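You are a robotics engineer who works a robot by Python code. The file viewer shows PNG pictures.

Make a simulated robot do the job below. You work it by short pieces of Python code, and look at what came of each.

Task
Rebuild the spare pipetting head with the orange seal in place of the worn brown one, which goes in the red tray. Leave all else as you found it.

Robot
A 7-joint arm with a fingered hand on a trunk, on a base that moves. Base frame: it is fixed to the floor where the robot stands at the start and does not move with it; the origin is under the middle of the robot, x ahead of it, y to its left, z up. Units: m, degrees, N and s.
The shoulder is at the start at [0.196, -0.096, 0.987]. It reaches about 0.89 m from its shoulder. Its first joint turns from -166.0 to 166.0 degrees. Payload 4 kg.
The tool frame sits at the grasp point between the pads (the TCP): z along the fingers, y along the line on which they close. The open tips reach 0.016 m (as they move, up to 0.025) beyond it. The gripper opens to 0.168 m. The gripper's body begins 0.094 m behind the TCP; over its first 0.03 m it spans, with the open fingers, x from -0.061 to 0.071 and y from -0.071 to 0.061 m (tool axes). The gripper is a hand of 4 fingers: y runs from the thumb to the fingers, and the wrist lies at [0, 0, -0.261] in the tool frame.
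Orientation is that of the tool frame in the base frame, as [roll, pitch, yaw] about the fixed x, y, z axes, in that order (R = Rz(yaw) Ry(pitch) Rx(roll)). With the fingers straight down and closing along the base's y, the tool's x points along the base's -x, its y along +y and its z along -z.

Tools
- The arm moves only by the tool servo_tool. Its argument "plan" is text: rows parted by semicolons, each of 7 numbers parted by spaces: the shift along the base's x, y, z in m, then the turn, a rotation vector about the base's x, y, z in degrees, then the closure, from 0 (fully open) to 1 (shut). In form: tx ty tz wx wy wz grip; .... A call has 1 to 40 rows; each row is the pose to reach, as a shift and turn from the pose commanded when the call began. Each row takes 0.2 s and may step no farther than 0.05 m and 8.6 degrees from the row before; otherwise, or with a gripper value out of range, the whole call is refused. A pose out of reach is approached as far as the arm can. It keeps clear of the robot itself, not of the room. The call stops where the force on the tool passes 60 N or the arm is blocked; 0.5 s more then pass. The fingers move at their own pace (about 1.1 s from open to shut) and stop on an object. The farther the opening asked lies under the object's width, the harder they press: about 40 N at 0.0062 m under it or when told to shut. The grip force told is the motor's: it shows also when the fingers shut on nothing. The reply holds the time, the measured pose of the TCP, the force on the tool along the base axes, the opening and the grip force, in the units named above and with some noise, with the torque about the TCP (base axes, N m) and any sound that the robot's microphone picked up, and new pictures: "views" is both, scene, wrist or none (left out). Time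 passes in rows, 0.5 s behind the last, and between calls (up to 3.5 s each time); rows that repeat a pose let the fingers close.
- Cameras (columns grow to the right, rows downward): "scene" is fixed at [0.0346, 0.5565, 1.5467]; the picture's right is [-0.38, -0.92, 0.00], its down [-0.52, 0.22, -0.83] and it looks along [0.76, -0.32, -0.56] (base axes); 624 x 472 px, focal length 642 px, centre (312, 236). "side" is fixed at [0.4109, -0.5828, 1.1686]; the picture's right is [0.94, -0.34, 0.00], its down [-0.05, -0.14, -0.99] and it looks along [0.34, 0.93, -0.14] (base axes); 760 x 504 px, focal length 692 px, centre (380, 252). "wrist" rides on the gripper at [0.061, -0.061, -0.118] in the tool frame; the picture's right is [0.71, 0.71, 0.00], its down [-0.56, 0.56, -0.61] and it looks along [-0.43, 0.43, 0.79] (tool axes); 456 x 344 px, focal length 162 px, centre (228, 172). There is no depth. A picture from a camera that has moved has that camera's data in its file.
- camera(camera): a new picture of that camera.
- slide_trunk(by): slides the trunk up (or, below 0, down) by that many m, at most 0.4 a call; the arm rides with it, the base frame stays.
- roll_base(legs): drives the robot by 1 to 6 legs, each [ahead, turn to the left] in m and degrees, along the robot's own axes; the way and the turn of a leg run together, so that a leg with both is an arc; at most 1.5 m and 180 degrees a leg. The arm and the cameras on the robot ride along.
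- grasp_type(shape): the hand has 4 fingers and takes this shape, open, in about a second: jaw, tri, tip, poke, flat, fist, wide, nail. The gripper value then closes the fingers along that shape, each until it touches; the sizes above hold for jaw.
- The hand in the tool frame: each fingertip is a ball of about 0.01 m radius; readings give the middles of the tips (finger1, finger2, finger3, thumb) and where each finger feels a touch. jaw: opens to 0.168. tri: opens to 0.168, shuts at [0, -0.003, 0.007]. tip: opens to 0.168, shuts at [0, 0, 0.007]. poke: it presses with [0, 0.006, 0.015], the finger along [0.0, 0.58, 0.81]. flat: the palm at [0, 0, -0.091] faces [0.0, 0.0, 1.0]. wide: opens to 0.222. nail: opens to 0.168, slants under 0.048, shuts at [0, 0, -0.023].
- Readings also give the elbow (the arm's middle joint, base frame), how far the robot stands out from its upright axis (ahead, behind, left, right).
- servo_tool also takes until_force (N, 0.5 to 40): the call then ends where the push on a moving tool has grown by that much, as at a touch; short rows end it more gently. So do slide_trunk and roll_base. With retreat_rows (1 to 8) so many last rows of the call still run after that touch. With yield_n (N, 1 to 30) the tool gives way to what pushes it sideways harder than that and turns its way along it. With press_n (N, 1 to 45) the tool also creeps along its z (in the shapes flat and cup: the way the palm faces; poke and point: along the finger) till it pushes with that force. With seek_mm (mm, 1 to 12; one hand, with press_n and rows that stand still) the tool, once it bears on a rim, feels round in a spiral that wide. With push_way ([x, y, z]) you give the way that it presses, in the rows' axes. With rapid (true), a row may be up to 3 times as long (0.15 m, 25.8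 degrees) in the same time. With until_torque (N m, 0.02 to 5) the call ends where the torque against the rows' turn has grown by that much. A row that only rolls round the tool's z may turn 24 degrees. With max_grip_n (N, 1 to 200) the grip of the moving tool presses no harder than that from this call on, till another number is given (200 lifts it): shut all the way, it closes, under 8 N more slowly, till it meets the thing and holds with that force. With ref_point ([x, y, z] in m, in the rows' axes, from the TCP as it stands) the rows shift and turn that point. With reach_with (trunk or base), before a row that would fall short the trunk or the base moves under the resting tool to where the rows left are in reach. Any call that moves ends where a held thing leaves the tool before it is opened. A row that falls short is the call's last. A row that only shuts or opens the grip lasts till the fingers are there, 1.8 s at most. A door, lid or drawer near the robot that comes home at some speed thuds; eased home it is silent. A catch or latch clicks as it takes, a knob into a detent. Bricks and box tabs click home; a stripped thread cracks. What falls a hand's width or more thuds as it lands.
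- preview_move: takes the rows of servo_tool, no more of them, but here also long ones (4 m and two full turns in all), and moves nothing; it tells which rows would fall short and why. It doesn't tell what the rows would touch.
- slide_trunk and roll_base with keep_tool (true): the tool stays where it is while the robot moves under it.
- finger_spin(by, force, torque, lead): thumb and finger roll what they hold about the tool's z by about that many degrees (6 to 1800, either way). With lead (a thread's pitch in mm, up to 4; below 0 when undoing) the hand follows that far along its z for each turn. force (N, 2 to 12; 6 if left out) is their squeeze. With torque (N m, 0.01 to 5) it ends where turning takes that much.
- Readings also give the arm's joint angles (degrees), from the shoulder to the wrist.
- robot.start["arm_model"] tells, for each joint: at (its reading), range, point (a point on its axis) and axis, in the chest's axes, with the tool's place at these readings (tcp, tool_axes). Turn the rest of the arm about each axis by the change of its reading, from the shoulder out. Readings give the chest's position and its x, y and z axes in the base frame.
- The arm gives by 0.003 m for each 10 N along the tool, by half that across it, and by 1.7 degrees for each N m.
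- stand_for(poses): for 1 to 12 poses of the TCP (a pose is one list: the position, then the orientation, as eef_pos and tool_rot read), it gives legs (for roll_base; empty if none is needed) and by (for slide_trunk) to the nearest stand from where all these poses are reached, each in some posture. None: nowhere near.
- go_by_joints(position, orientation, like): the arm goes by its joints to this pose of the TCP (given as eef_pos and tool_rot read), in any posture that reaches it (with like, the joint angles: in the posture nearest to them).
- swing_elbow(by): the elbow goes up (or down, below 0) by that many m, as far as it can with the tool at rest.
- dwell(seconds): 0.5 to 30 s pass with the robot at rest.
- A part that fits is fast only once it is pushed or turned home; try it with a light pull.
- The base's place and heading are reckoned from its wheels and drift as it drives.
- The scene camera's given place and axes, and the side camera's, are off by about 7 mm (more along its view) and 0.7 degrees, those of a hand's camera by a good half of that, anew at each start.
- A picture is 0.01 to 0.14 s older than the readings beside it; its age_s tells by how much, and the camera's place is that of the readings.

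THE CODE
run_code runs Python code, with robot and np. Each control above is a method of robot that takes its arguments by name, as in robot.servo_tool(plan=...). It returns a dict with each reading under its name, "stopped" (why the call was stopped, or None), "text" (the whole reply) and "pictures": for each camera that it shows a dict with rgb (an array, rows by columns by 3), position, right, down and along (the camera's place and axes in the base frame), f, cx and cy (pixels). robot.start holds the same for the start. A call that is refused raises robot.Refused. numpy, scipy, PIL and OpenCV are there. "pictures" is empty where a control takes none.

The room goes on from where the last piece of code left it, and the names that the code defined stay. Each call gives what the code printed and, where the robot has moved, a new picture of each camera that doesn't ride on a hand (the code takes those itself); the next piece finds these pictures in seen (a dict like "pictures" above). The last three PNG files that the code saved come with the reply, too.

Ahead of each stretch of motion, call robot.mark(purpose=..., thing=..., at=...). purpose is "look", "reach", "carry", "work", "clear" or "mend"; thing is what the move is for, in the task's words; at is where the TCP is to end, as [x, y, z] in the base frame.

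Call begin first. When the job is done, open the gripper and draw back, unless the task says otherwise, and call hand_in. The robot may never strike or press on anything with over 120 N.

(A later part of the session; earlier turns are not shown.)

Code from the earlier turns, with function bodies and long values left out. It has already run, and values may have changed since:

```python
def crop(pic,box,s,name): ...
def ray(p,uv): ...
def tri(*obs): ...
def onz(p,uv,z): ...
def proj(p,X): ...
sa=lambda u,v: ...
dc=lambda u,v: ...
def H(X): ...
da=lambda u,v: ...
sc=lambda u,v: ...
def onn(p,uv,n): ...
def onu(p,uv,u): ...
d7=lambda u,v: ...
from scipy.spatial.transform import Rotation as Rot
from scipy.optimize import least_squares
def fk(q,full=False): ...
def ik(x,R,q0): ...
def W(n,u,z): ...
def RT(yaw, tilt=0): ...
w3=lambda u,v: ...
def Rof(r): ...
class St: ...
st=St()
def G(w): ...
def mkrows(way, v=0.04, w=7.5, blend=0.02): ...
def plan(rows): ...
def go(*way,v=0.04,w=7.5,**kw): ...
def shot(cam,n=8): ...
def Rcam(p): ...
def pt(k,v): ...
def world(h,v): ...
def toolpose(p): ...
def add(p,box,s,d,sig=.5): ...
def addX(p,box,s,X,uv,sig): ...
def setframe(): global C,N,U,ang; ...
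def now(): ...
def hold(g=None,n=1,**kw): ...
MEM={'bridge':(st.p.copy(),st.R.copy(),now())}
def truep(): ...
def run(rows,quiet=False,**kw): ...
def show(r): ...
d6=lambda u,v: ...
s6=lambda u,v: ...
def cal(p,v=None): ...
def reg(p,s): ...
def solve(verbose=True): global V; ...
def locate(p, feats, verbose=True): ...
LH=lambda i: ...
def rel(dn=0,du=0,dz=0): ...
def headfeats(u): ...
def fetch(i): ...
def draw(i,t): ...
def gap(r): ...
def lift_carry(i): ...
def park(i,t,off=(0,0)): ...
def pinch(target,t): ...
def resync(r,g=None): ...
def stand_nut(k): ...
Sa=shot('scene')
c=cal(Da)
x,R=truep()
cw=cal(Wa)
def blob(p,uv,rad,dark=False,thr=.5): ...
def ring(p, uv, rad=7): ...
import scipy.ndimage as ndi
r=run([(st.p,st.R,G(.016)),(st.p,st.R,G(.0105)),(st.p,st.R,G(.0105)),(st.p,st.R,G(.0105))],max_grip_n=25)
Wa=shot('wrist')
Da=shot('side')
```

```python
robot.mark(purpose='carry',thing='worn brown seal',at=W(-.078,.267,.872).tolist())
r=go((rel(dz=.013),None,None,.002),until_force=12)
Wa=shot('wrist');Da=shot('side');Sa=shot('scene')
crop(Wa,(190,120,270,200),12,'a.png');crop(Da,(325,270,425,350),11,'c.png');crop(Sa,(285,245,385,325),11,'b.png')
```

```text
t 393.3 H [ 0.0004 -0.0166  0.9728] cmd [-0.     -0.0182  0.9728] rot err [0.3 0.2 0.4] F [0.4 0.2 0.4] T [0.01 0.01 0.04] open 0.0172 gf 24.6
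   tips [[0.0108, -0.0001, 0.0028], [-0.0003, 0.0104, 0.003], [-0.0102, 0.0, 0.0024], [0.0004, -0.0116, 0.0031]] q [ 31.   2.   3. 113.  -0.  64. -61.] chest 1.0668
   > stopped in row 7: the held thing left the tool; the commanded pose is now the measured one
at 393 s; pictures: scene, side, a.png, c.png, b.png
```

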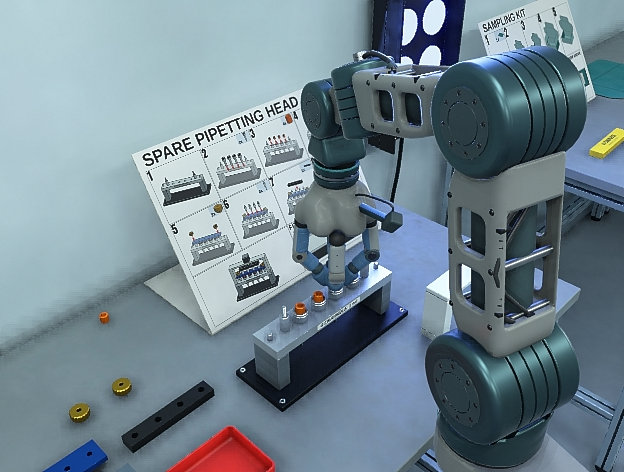

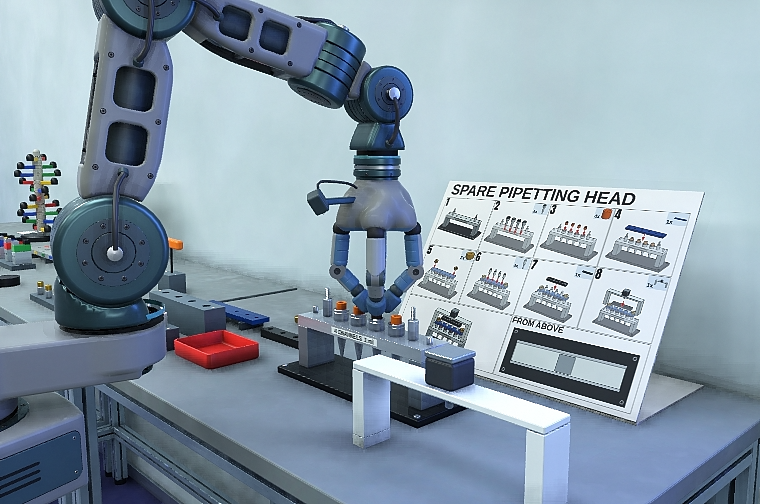

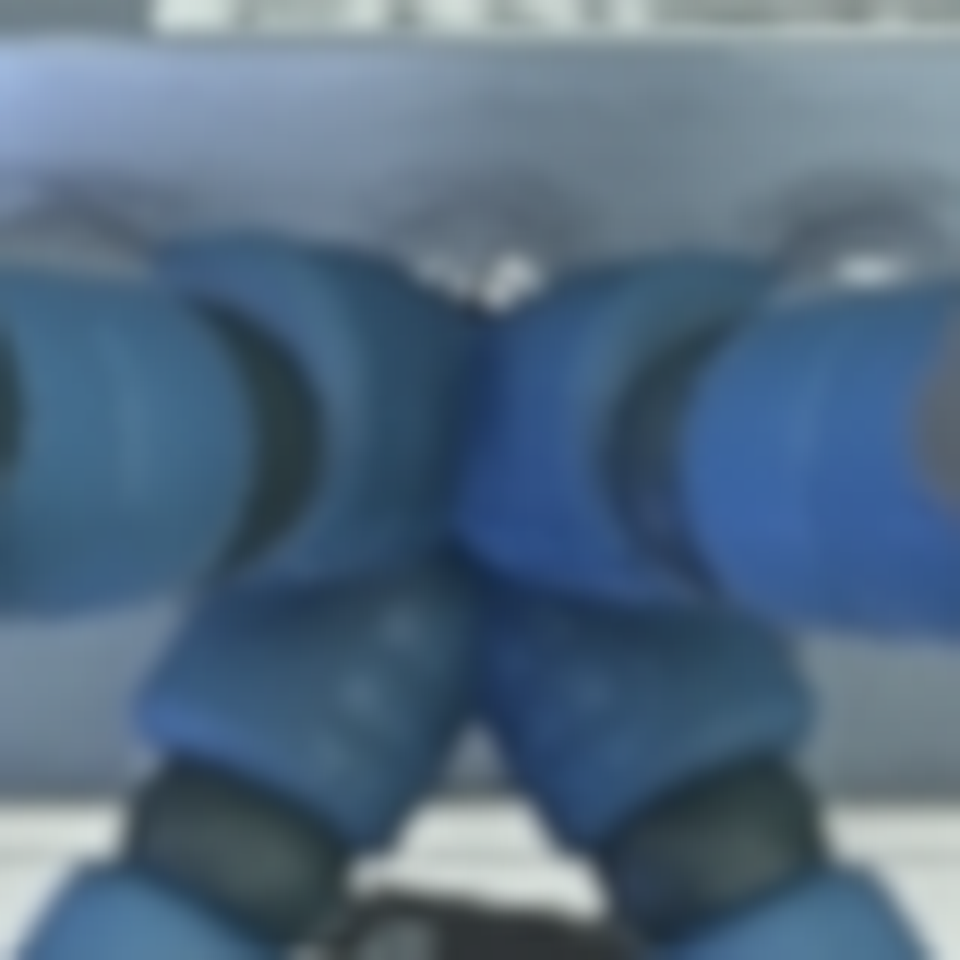

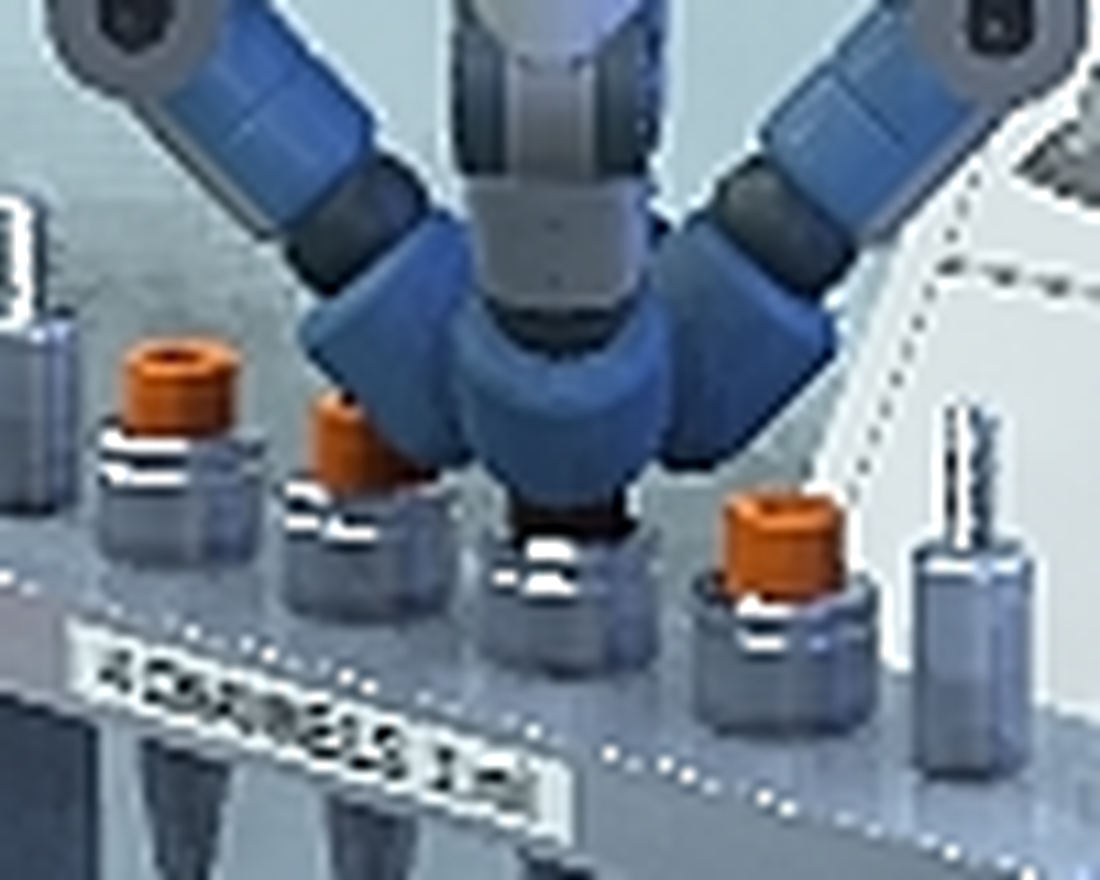

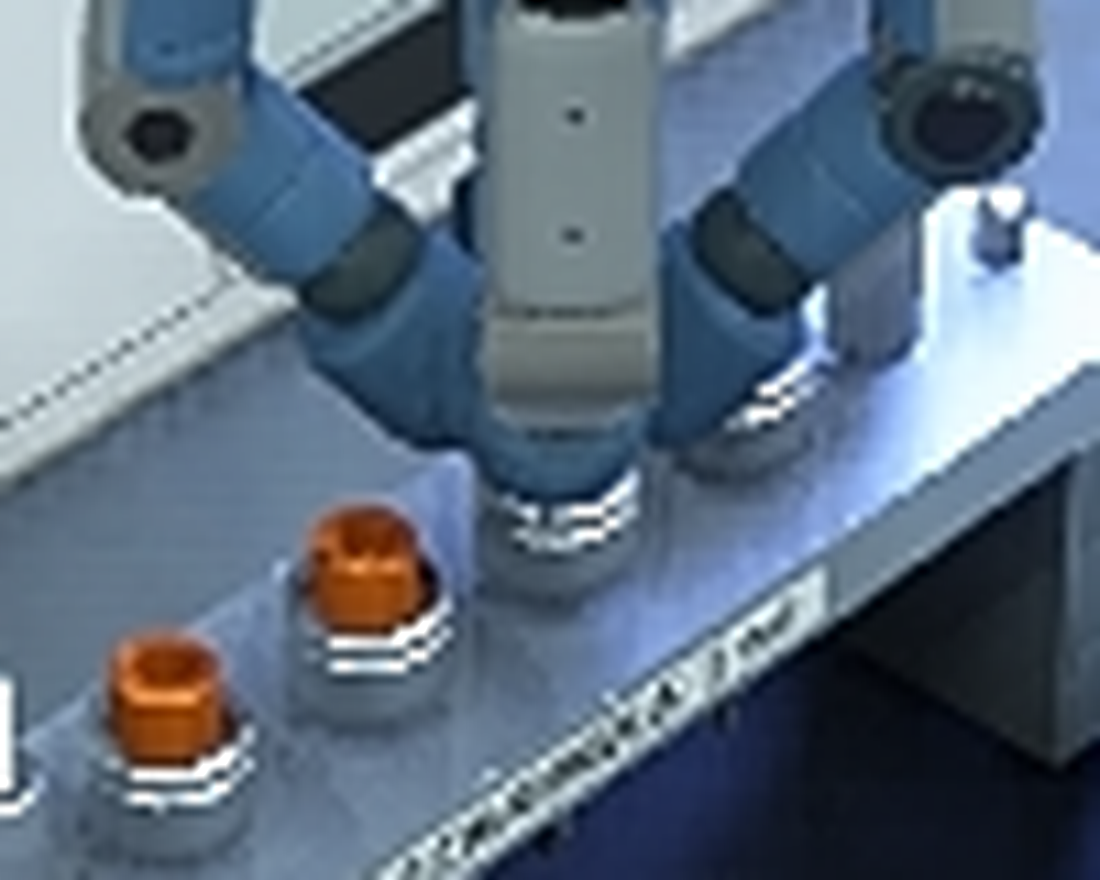

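```python
def locate(p,feats,verbose=True):
    obs=[]
    for f in feats:
        X=world(pt(f[0],V),V) if isinstance(f[0],str) else W(*f[0])
        if len(f)==2: uv=np.array(f[1])
        elif f[2]: uv=blob(p,proj(cal(p),X),f[1],True)
        else: uv=ring(p,proj(cal(p),X),f[1])
        obs.append((X,uv))
    q=dict(p);q['sid']='tmp_'
    def fn(x):
        v=dict(V);v.update({'tmp_'+k:x[i]*(.0013 if i<3 else .17) for i,k in enumerate('xyzabc')});c=cal(q,v)
        return np.r_[np.concatenate([(proj(c,X)-uv)/.3 for X,uv in obs]),x]
    s=least_squares(fn,np.zeros(6));t=H(toolpose(p)[0]+s.x[:3]*.0013)
    if verbose: print('located',t,'read',H(toolpose(p)[0]),'drot',(s.x[3:]*.17).round(2),'res',(s.fun[:-6]*.3).round(1))
    locate.obs=obs
    return t
robot.mark(purpose='mend',thing='worn brown seal',at=W(0,-.018,.9625).tolist())
r=hold(G(.032),3)
Wa=shot('wrist')
t=locate(Wa,[('screwFL',6,0),('screwFR',6,0),((0,-.018,.959),3.5,1)])
crop(Wa,(80,20,380,220),4.5,'a.png')
```

```text
t 394.8 H [ 0.0005 -0.0167  0.9728] cmd [-0.     -0.0182  0.9728] rot err [0.3 0.2 0.4] F [-0.5  0.2 -0.1] T [-0.02  0.01  0.02] open 0.0315 gf 0.0
   tips [[0.0247, -0.0007, 0.0056], [-0.0002, 0.0244, 0.0078], [-0.0245, 0.0003, 0.007], [0.0009, -0.0251, 0.0073]] q [ 31.   2.   3. 113.  -0.  64. -61.] chest 1.0668
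   > mean force: [0.02, -0.08, -0.14]
located [ 0.0002 -0.018   0.9735] read [ 0.0005 -0.0167  0.9728] drot [-0.01 -0.05 -0.18] res [ 0.1  0.3 -0.2 -0.   0.  -0.2]
at 395 s; pictures: scene, side, a.png
```

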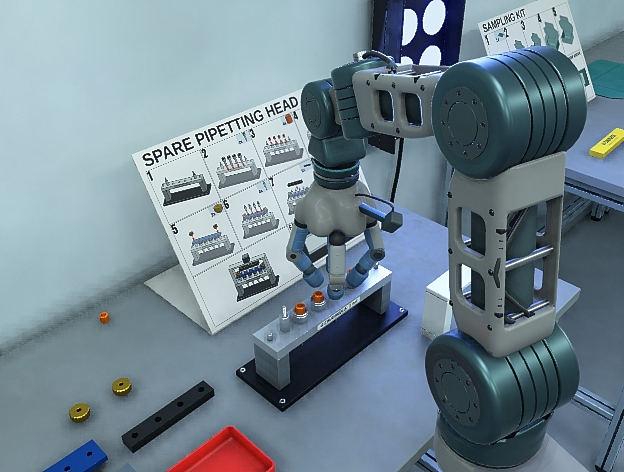

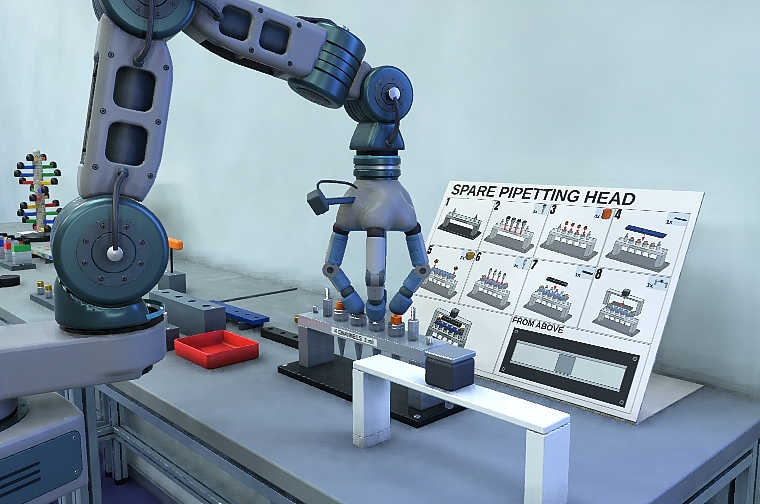

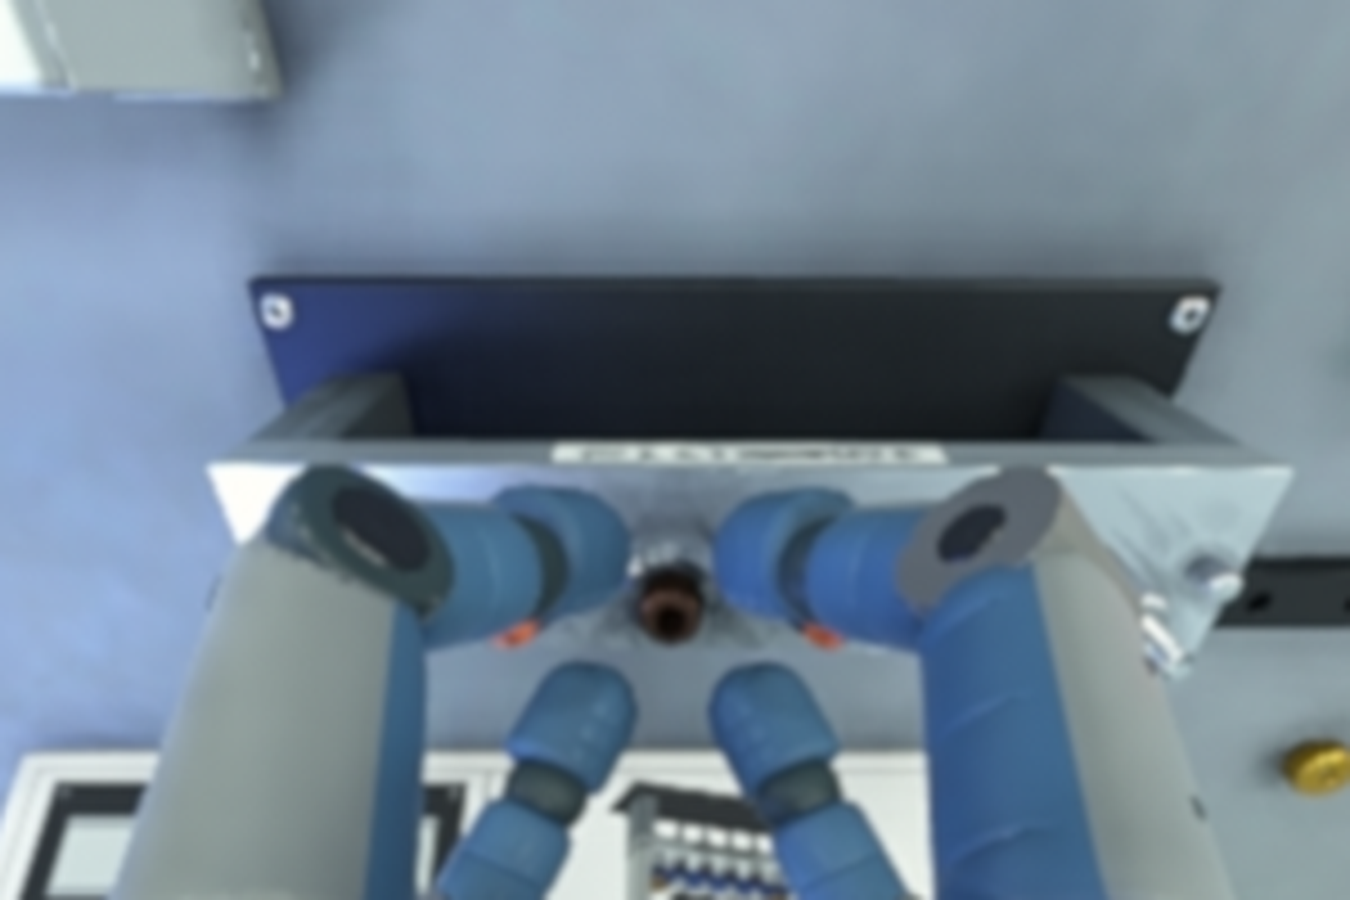

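```python
st.p=W(*t)
r=go((W(0,-.018,.963),None,None,.004),until_force=4)
Db=shot('side')
r=hold(1.0,4,max_grip_n=7)
Wa=shot('wrist');Da=shot('side')
crop(Db,(325,270,425,350),11,'b.png');crop(Da,(325,270,425,350),11,'c.png')
```

```text
t 396.0 H [ 0.0018 -0.0176  0.9635] cmd [-0.    -0.018  0.963] rot err [0.3 0.2 0.4] F [ 0.3 -0.3  0.6] T [-0.04 -0.01  0.02] open 0.0315 gf 0.0
   tips [[0.0247, -0.0007, 0.0056], [-0.0002, 0.0244, 0.0078], [-0.0245, 0.0003, 0.007], [0.0009, -0.0251, 0.0073]] q [ 31.   2.   4. 114.  -0.  62. -61.] chest 1.0668
t 397.8 H [ 0.001  -0.0166  0.9643] cmd [-0.    -0.018  0.963] rot err [0.3 0.2 0.3] F [ 0.9 -0.   2.6] T [-0.01  0.04 -0.01] open 0.0141 gf 6.5
   tips [[0.0148, -0.0004, 0.0047], [-0.0007, 0.0134, 0.0065], [-0.0129, 0.0009, 0.0048], [-0.0003, -0.0134, 0.0063]] q [ 31.   2.   4. 114.  -0.  62. -61.] chest 1.0668
   > mean force: [0.13, -0.13, 1.52]
   > touch: [[0.0075, 0.0002, 0.0067], [0.0, 0.0085, 0.0074], [-0.0065, -0.0007, 0.006], [-0.0002, -0.0078, 0.0079]]
at 398 s; pictures: scene, side, b.png, c.png
```

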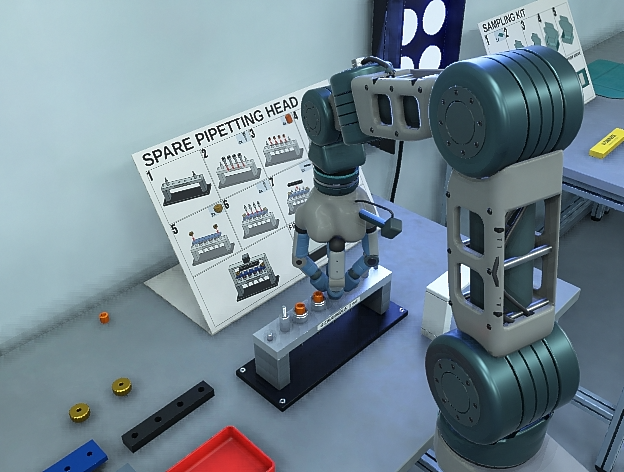

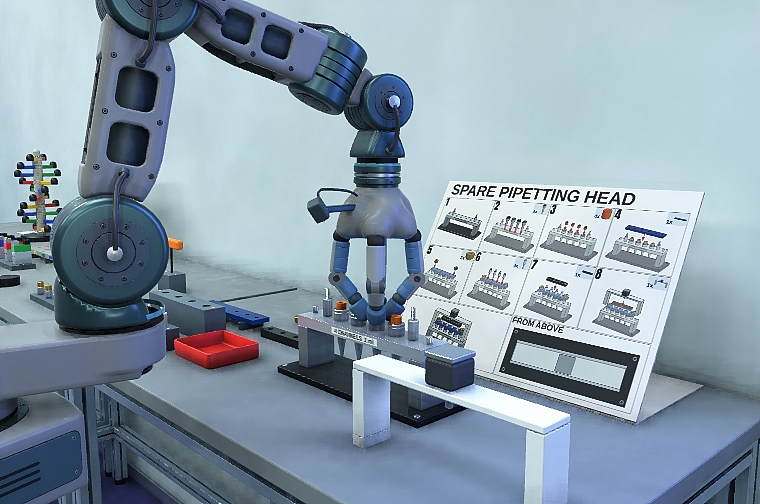

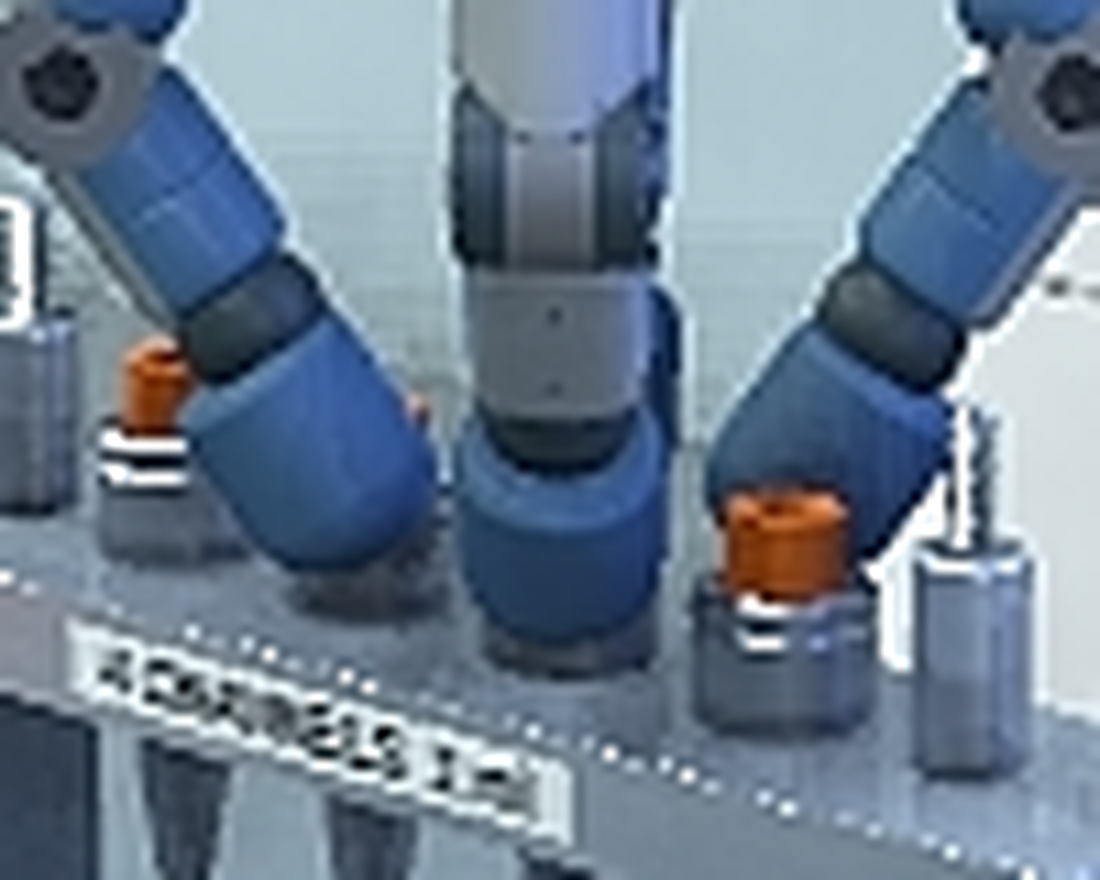

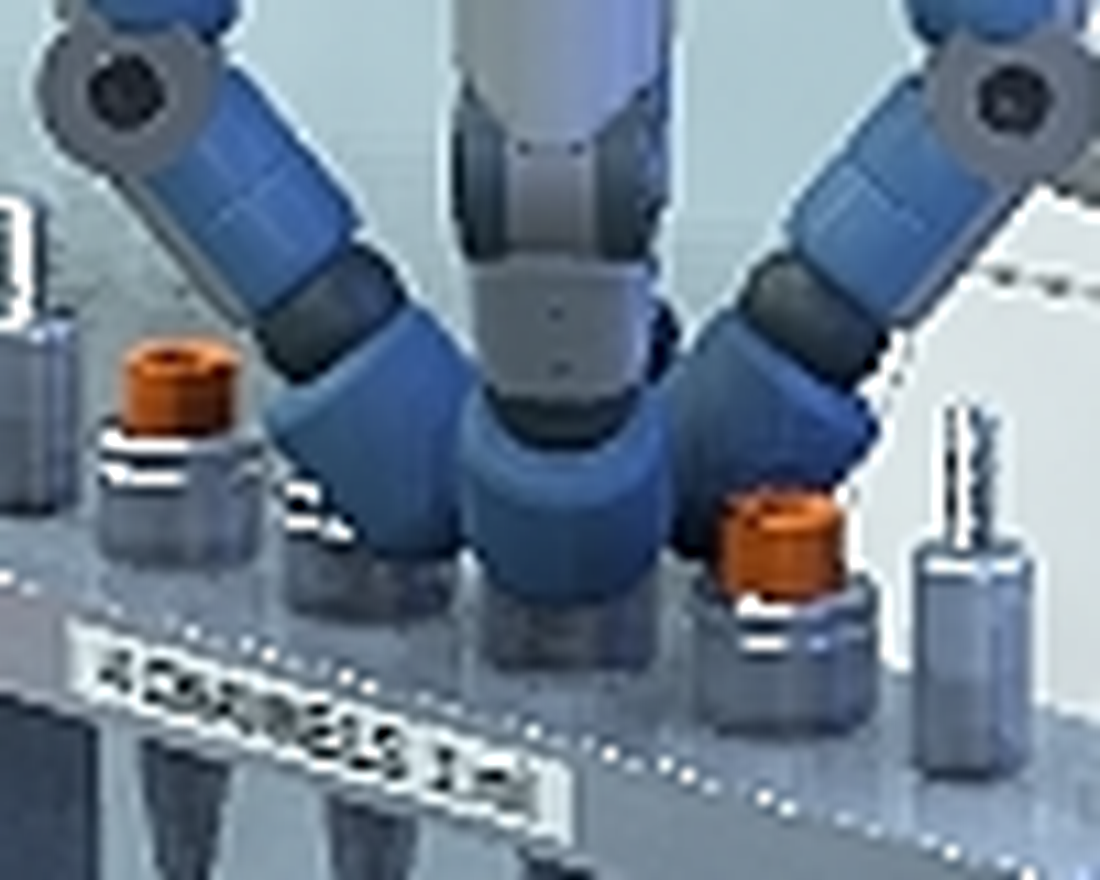

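```python
robot.mark(purpose='carry',thing='worn brown seal',at=W(-.078,.267,.872).tolist())
r=run([(st.p,st.R,1.)]+mkrows([(rel(dz=.016),None,None,.002)]),until_force=12,max_grip_n=14)
Wa=shot('wrist');Da=shot('side');Sa=shot('scene')
crop(Wa,(190,120,270,200),12,'a.png');crop(Da,(325,270,425,350),11,'c.png');crop(Sa,(285,245,385,325),11,'b.png')
```

```text
t 400.3 H [-0.0006 -0.0184  0.9789] cmd [-0.    -0.018  0.979] rot err [0.2 0.1 0.3] F [-0.1  0.   0.4] T [-0.03  0.03  0.03] open 0.0137 gf 14.0
   tips [[0.0129, -0.0003, 0.0055], [-0.0003, 0.0133, 0.0058], [-0.0137, -0.0002, 0.0058], [-0.0004, -0.0126, 0.0048]] q [ 31.   2.   2. 112.  -1.  65. -61.] chest 1.0668
   > touch: [[0.0076, 0.0006, 0.0048], [-0.001, 0.0071, 0.0055], [-0.0067, -0.0007, 0.0046], [0.0014, -0.0068, 0.0049]]
at 400 s; pictures: scene, side, a.png, c.png, b.png
```

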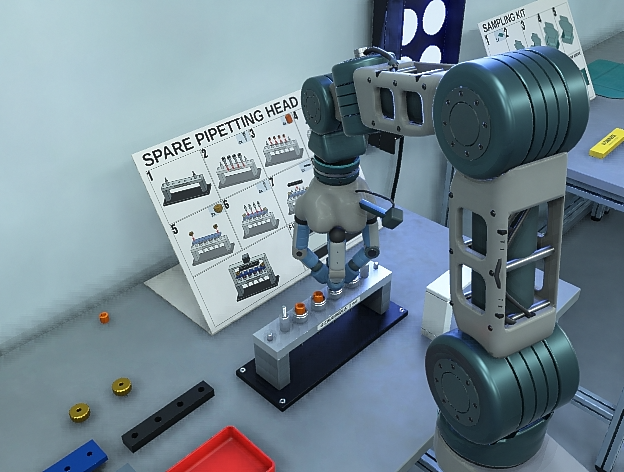

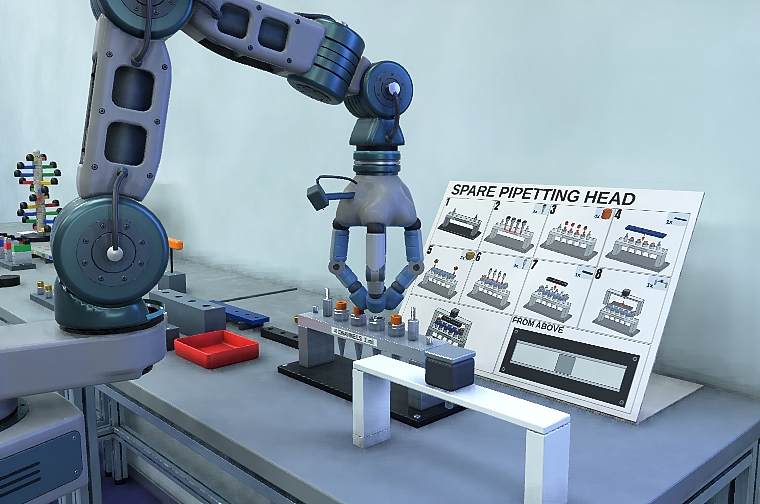

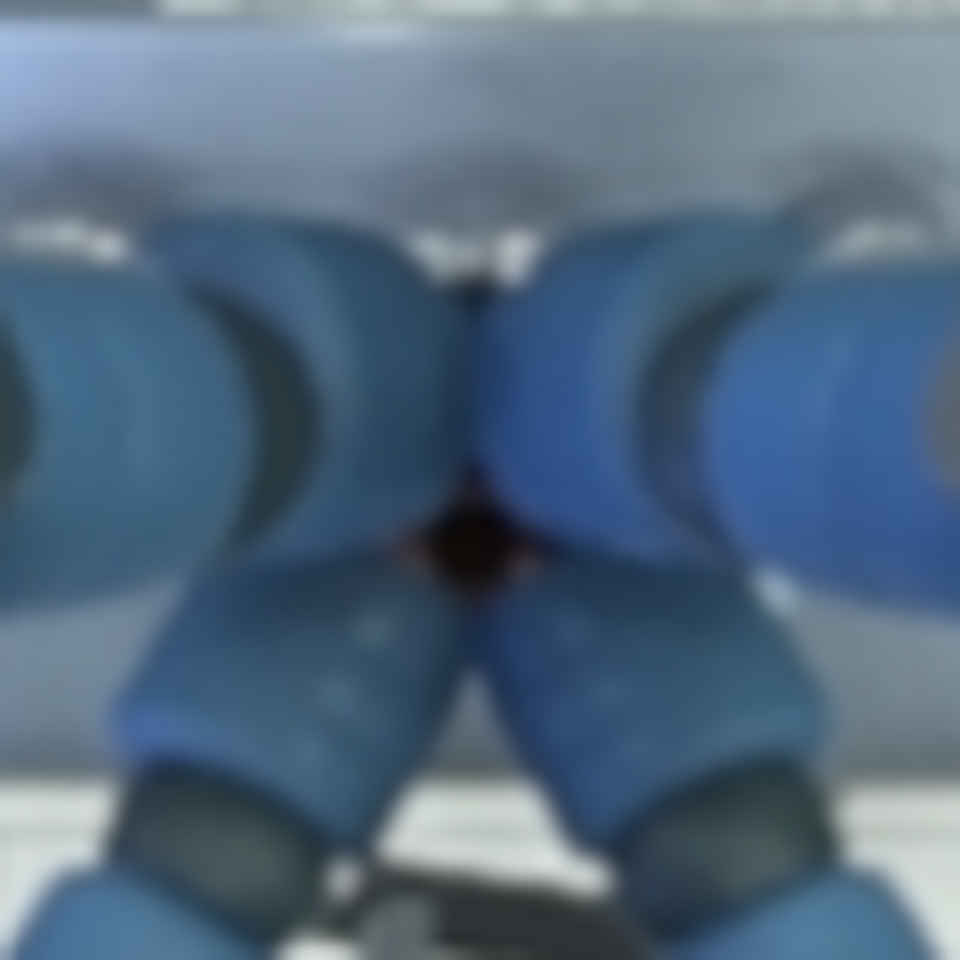

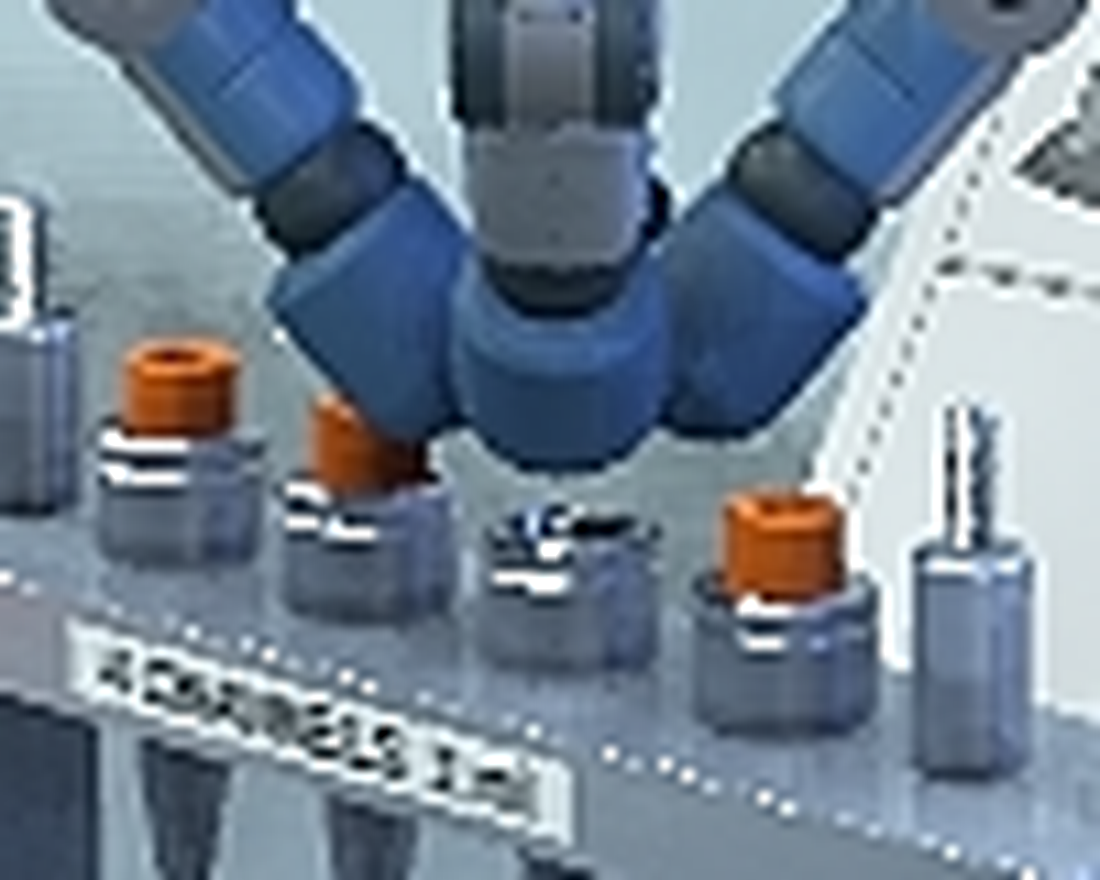

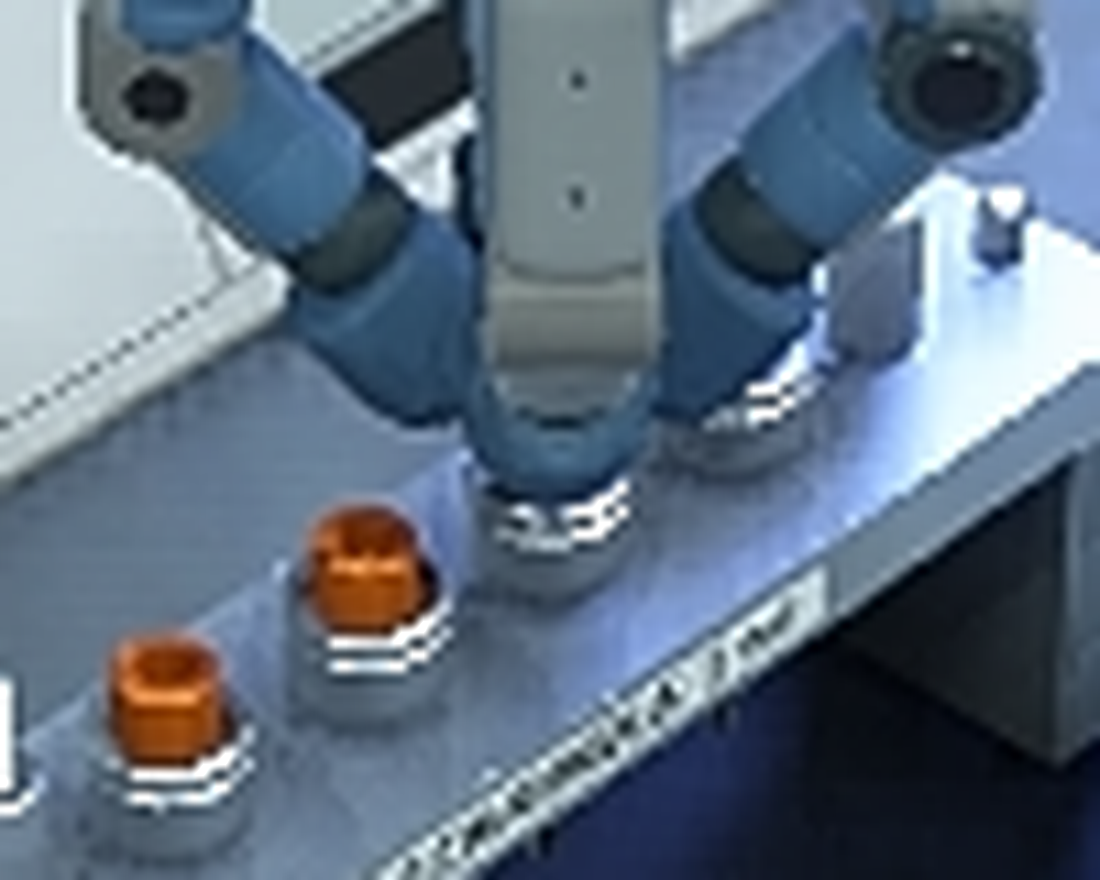

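```python
MEM['seal']=(W(0,-.018,.963),st.R.copy())
r=go((W(0,-.018,1.01),None,None,.02),(W(-.03,.16,1.01),None,None),(W(-.077,.266,.95),None,None),(W(-.077,.266,.888),None,None,.025))
Wa=shot('wrist');Da=shot('side')
crop(Wa,(0,0,456,344),3,'a.png');crop(Da,(150,260,290,380),8,'c.png')
```

```text
t 403.4 H [-0.0764  0.2664  0.8882] cmd [-0.077  0.266  0.888] rot err [0.2 0.1 0.3] F [0.2 0.8 0. ] T [-0.    0.02  0.03] open 0.0138 gf 14.1
   tips [[0.0129, -0.0003, 0.0055], [-0.0003, 0.0133, 0.0058], [-0.0137, -0.0002, 0.0058], [-0.0004, -0.0126, 0.0048]] q [ -1.  -5.  -1. 137.  -0.  44. -22.] chest 1.0668
   > touch: [[0.0065, 0.0017, 0.0049], [-0.0005, 0.0077, 0.0056], [-0.0072, -0.0015, 0.0051], [0.001, -0.0064, 0.0045]]
at 403 s; pictures: scene, side, a.png, c.png
```

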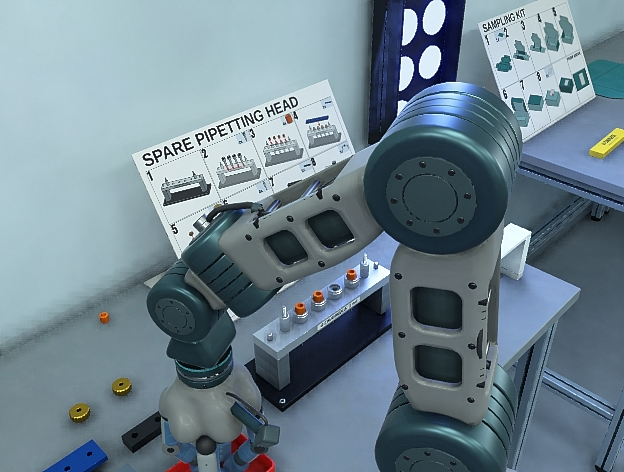

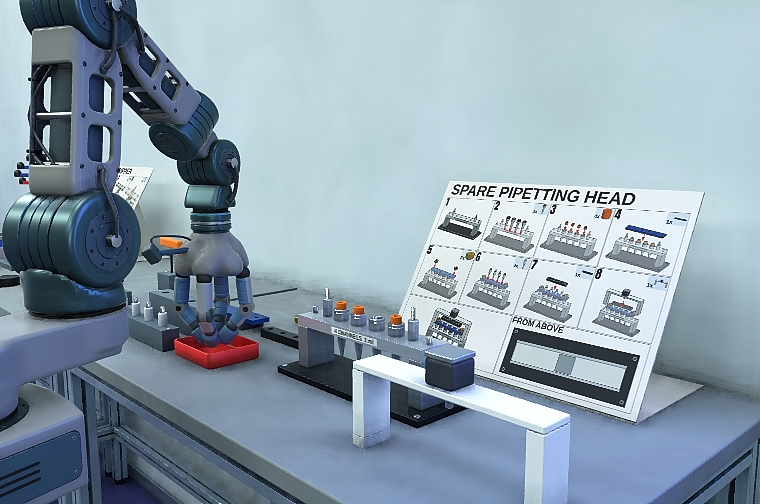

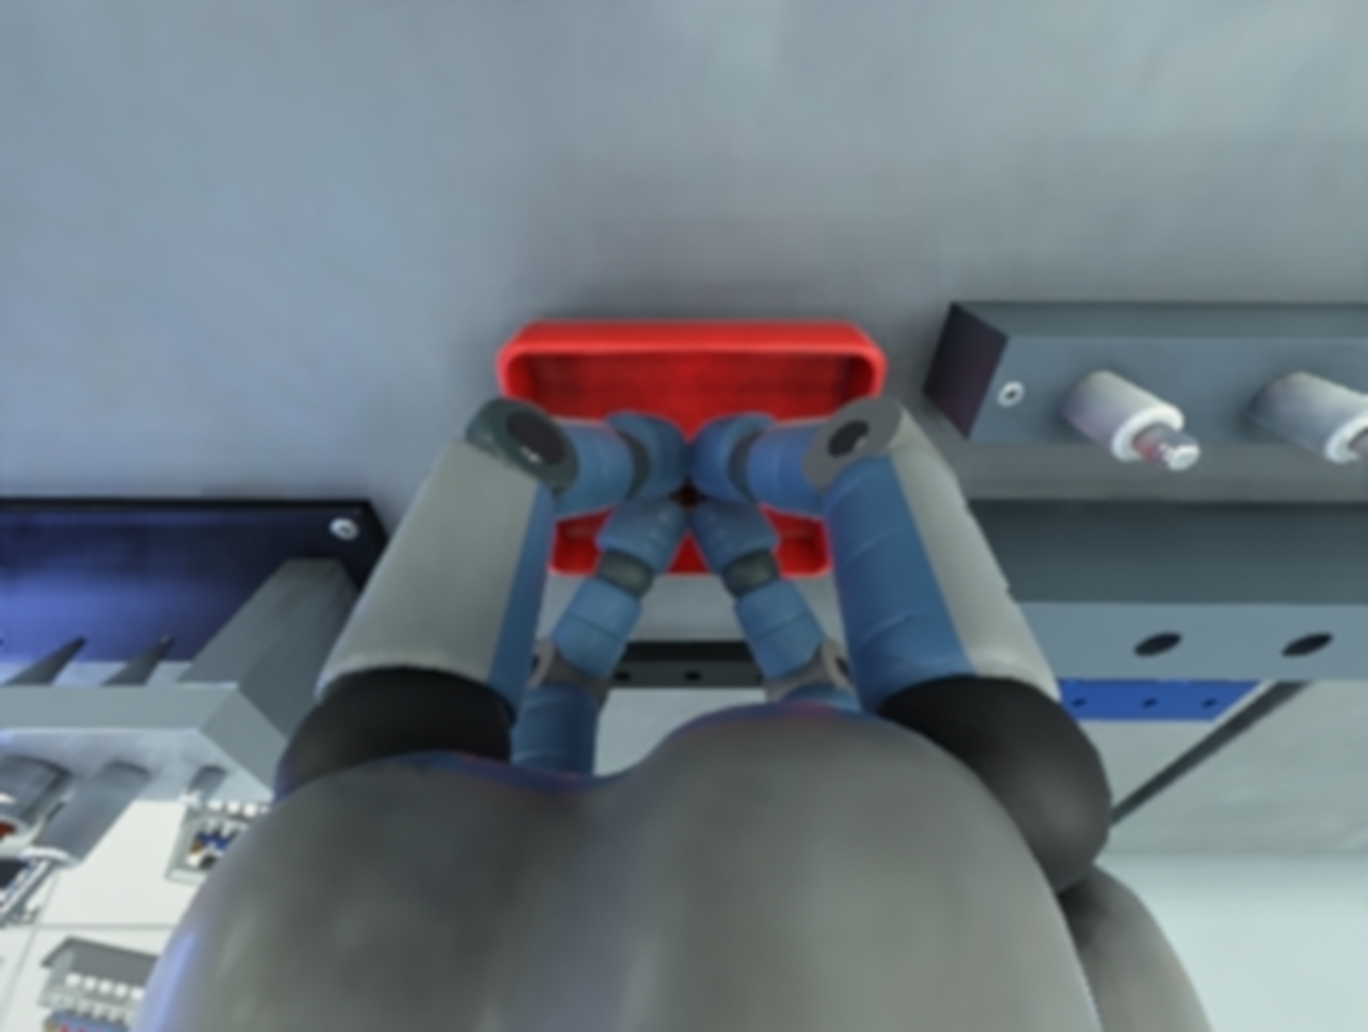

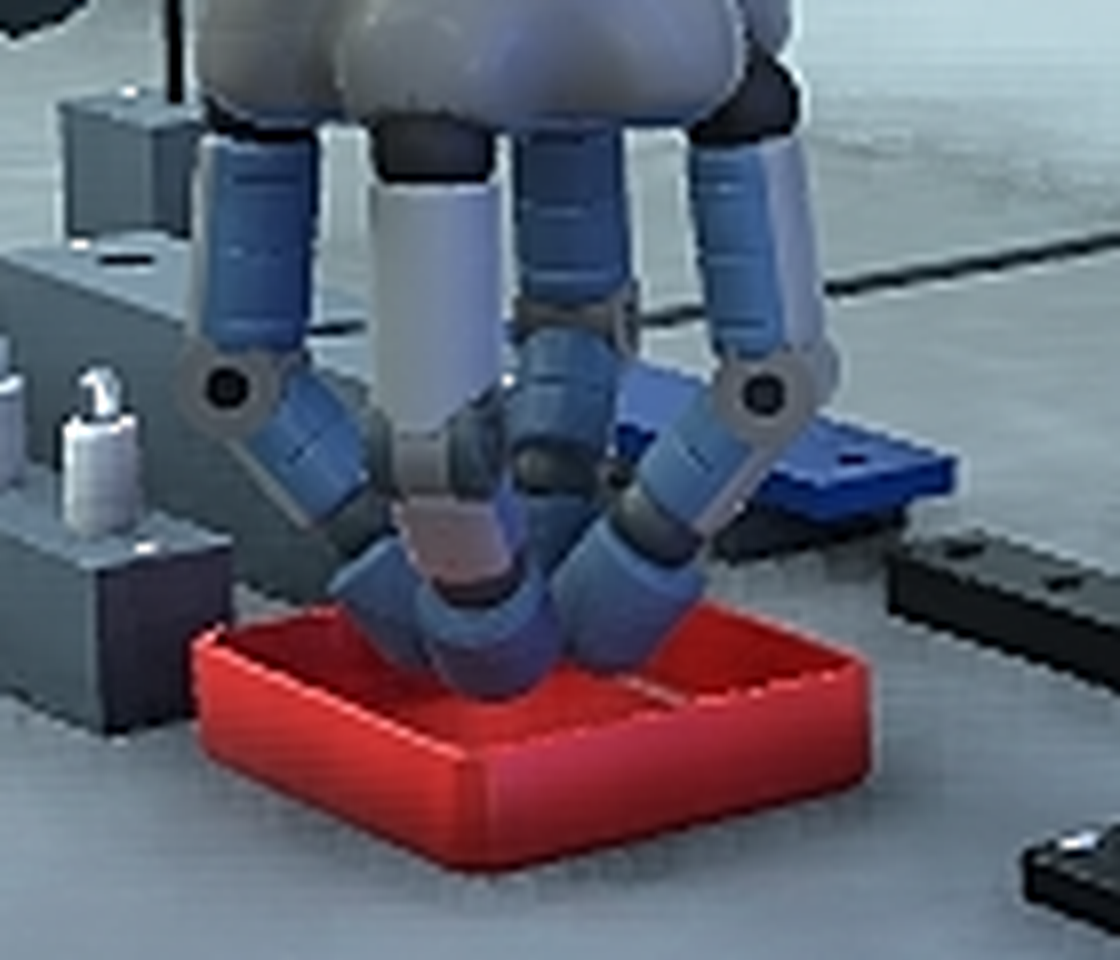

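```python
r=go((rel(dz=-.024),None,None,.003),until_force=2.5)
assert H(truep()[0])[2]<.873
robot.mark(purpose='clear',thing='worn brown seal',at=rel(dz=.04).tolist())
r=hold(G(.028),2,quiet=True)
st.R=Rot.from_rotvec(np.radians([.15,.1,.25])).as_matrix()@st.R
rows=mkrows([(rel(dz=.045),RT(-45),None,.02),(W(.08,.24,.96),RT(-45,6),None),(W(.255,.2115,.915),RT(-45,12),None),(W(.272,.2115,.897),None,None,.015)])
print(robot.preview_move(plan=plan(rows+mkrows([(W(.294,.2115,.866),RT(-45,12),None)])[-1:]))['text'])
robot.mark(purpose='reach',thing='orange seal',at=W(.294,.2115,.868).tolist())
r=run(rows)
Ws1=shot('wrist');Sa=shot('scene');Da=shot('side')
crop(Ws1,(0,0,456,344),3,'a.png');crop(Sa,(20,200,240,472),4,'b.png')
```

```text
t 405.7 H [-0.0761  0.267   0.8706] cmd [-0.077   0.266   0.8706] rot err [0.2 0.1 0.4] F [0.7 0.  1.5] T [-0.02  0.03 -0.02] open 0.0138 gf 14.0
   tips [[0.0129, -0.0003, 0.0055], [-0.0003, 0.0133, 0.0058], [-0.0137, -0.0002, 0.0058], [-0.0004, -0.0126, 0.0048]] q [ -1.  -5.   2. 138.  -0.  40. -22.] chest 1.0667
   > touch: [[0.007, 0.0015, 0.0052], [-0.0008, 0.0065, 0.0054], [-0.0072, -0.0007, 0.0058], [0.0002, -0.0068, 0.0064]]
   > stopped in row 9: the force on the tool changed by as much as was asked; the commanded pose now lies on the row's line, as far along as the tool got
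every row is in reach
fingertips at the last pose, as now bent (base frame): [[0.865, 0.595, 0.858], [0.889, 0.606, 0.864], [0.9, 0.581, 0.864], [0.876, 0.57, 0.858]]
t 410.6 H [0.2715 0.2112 0.8958] cmd [0.272  0.2115 0.897 ] rot err [-0.   0.1  0.1] F [ 0.3 -0.3 -0.3] T [-0.   -0.01 -0.03] open 0.0268 gf 0.1
   tips [[0.0233, -0.0004, 0.0074], [0.0003, 0.0237, 0.0073], [-0.0232, 0.0001, 0.0075], [0.0006, -0.0245, 0.0067]] q [  9.  -0.  58.  44.   4.  66. -40.] chest 1.0668
at 411 s; pictures: scene, side, a.png, b.png
```

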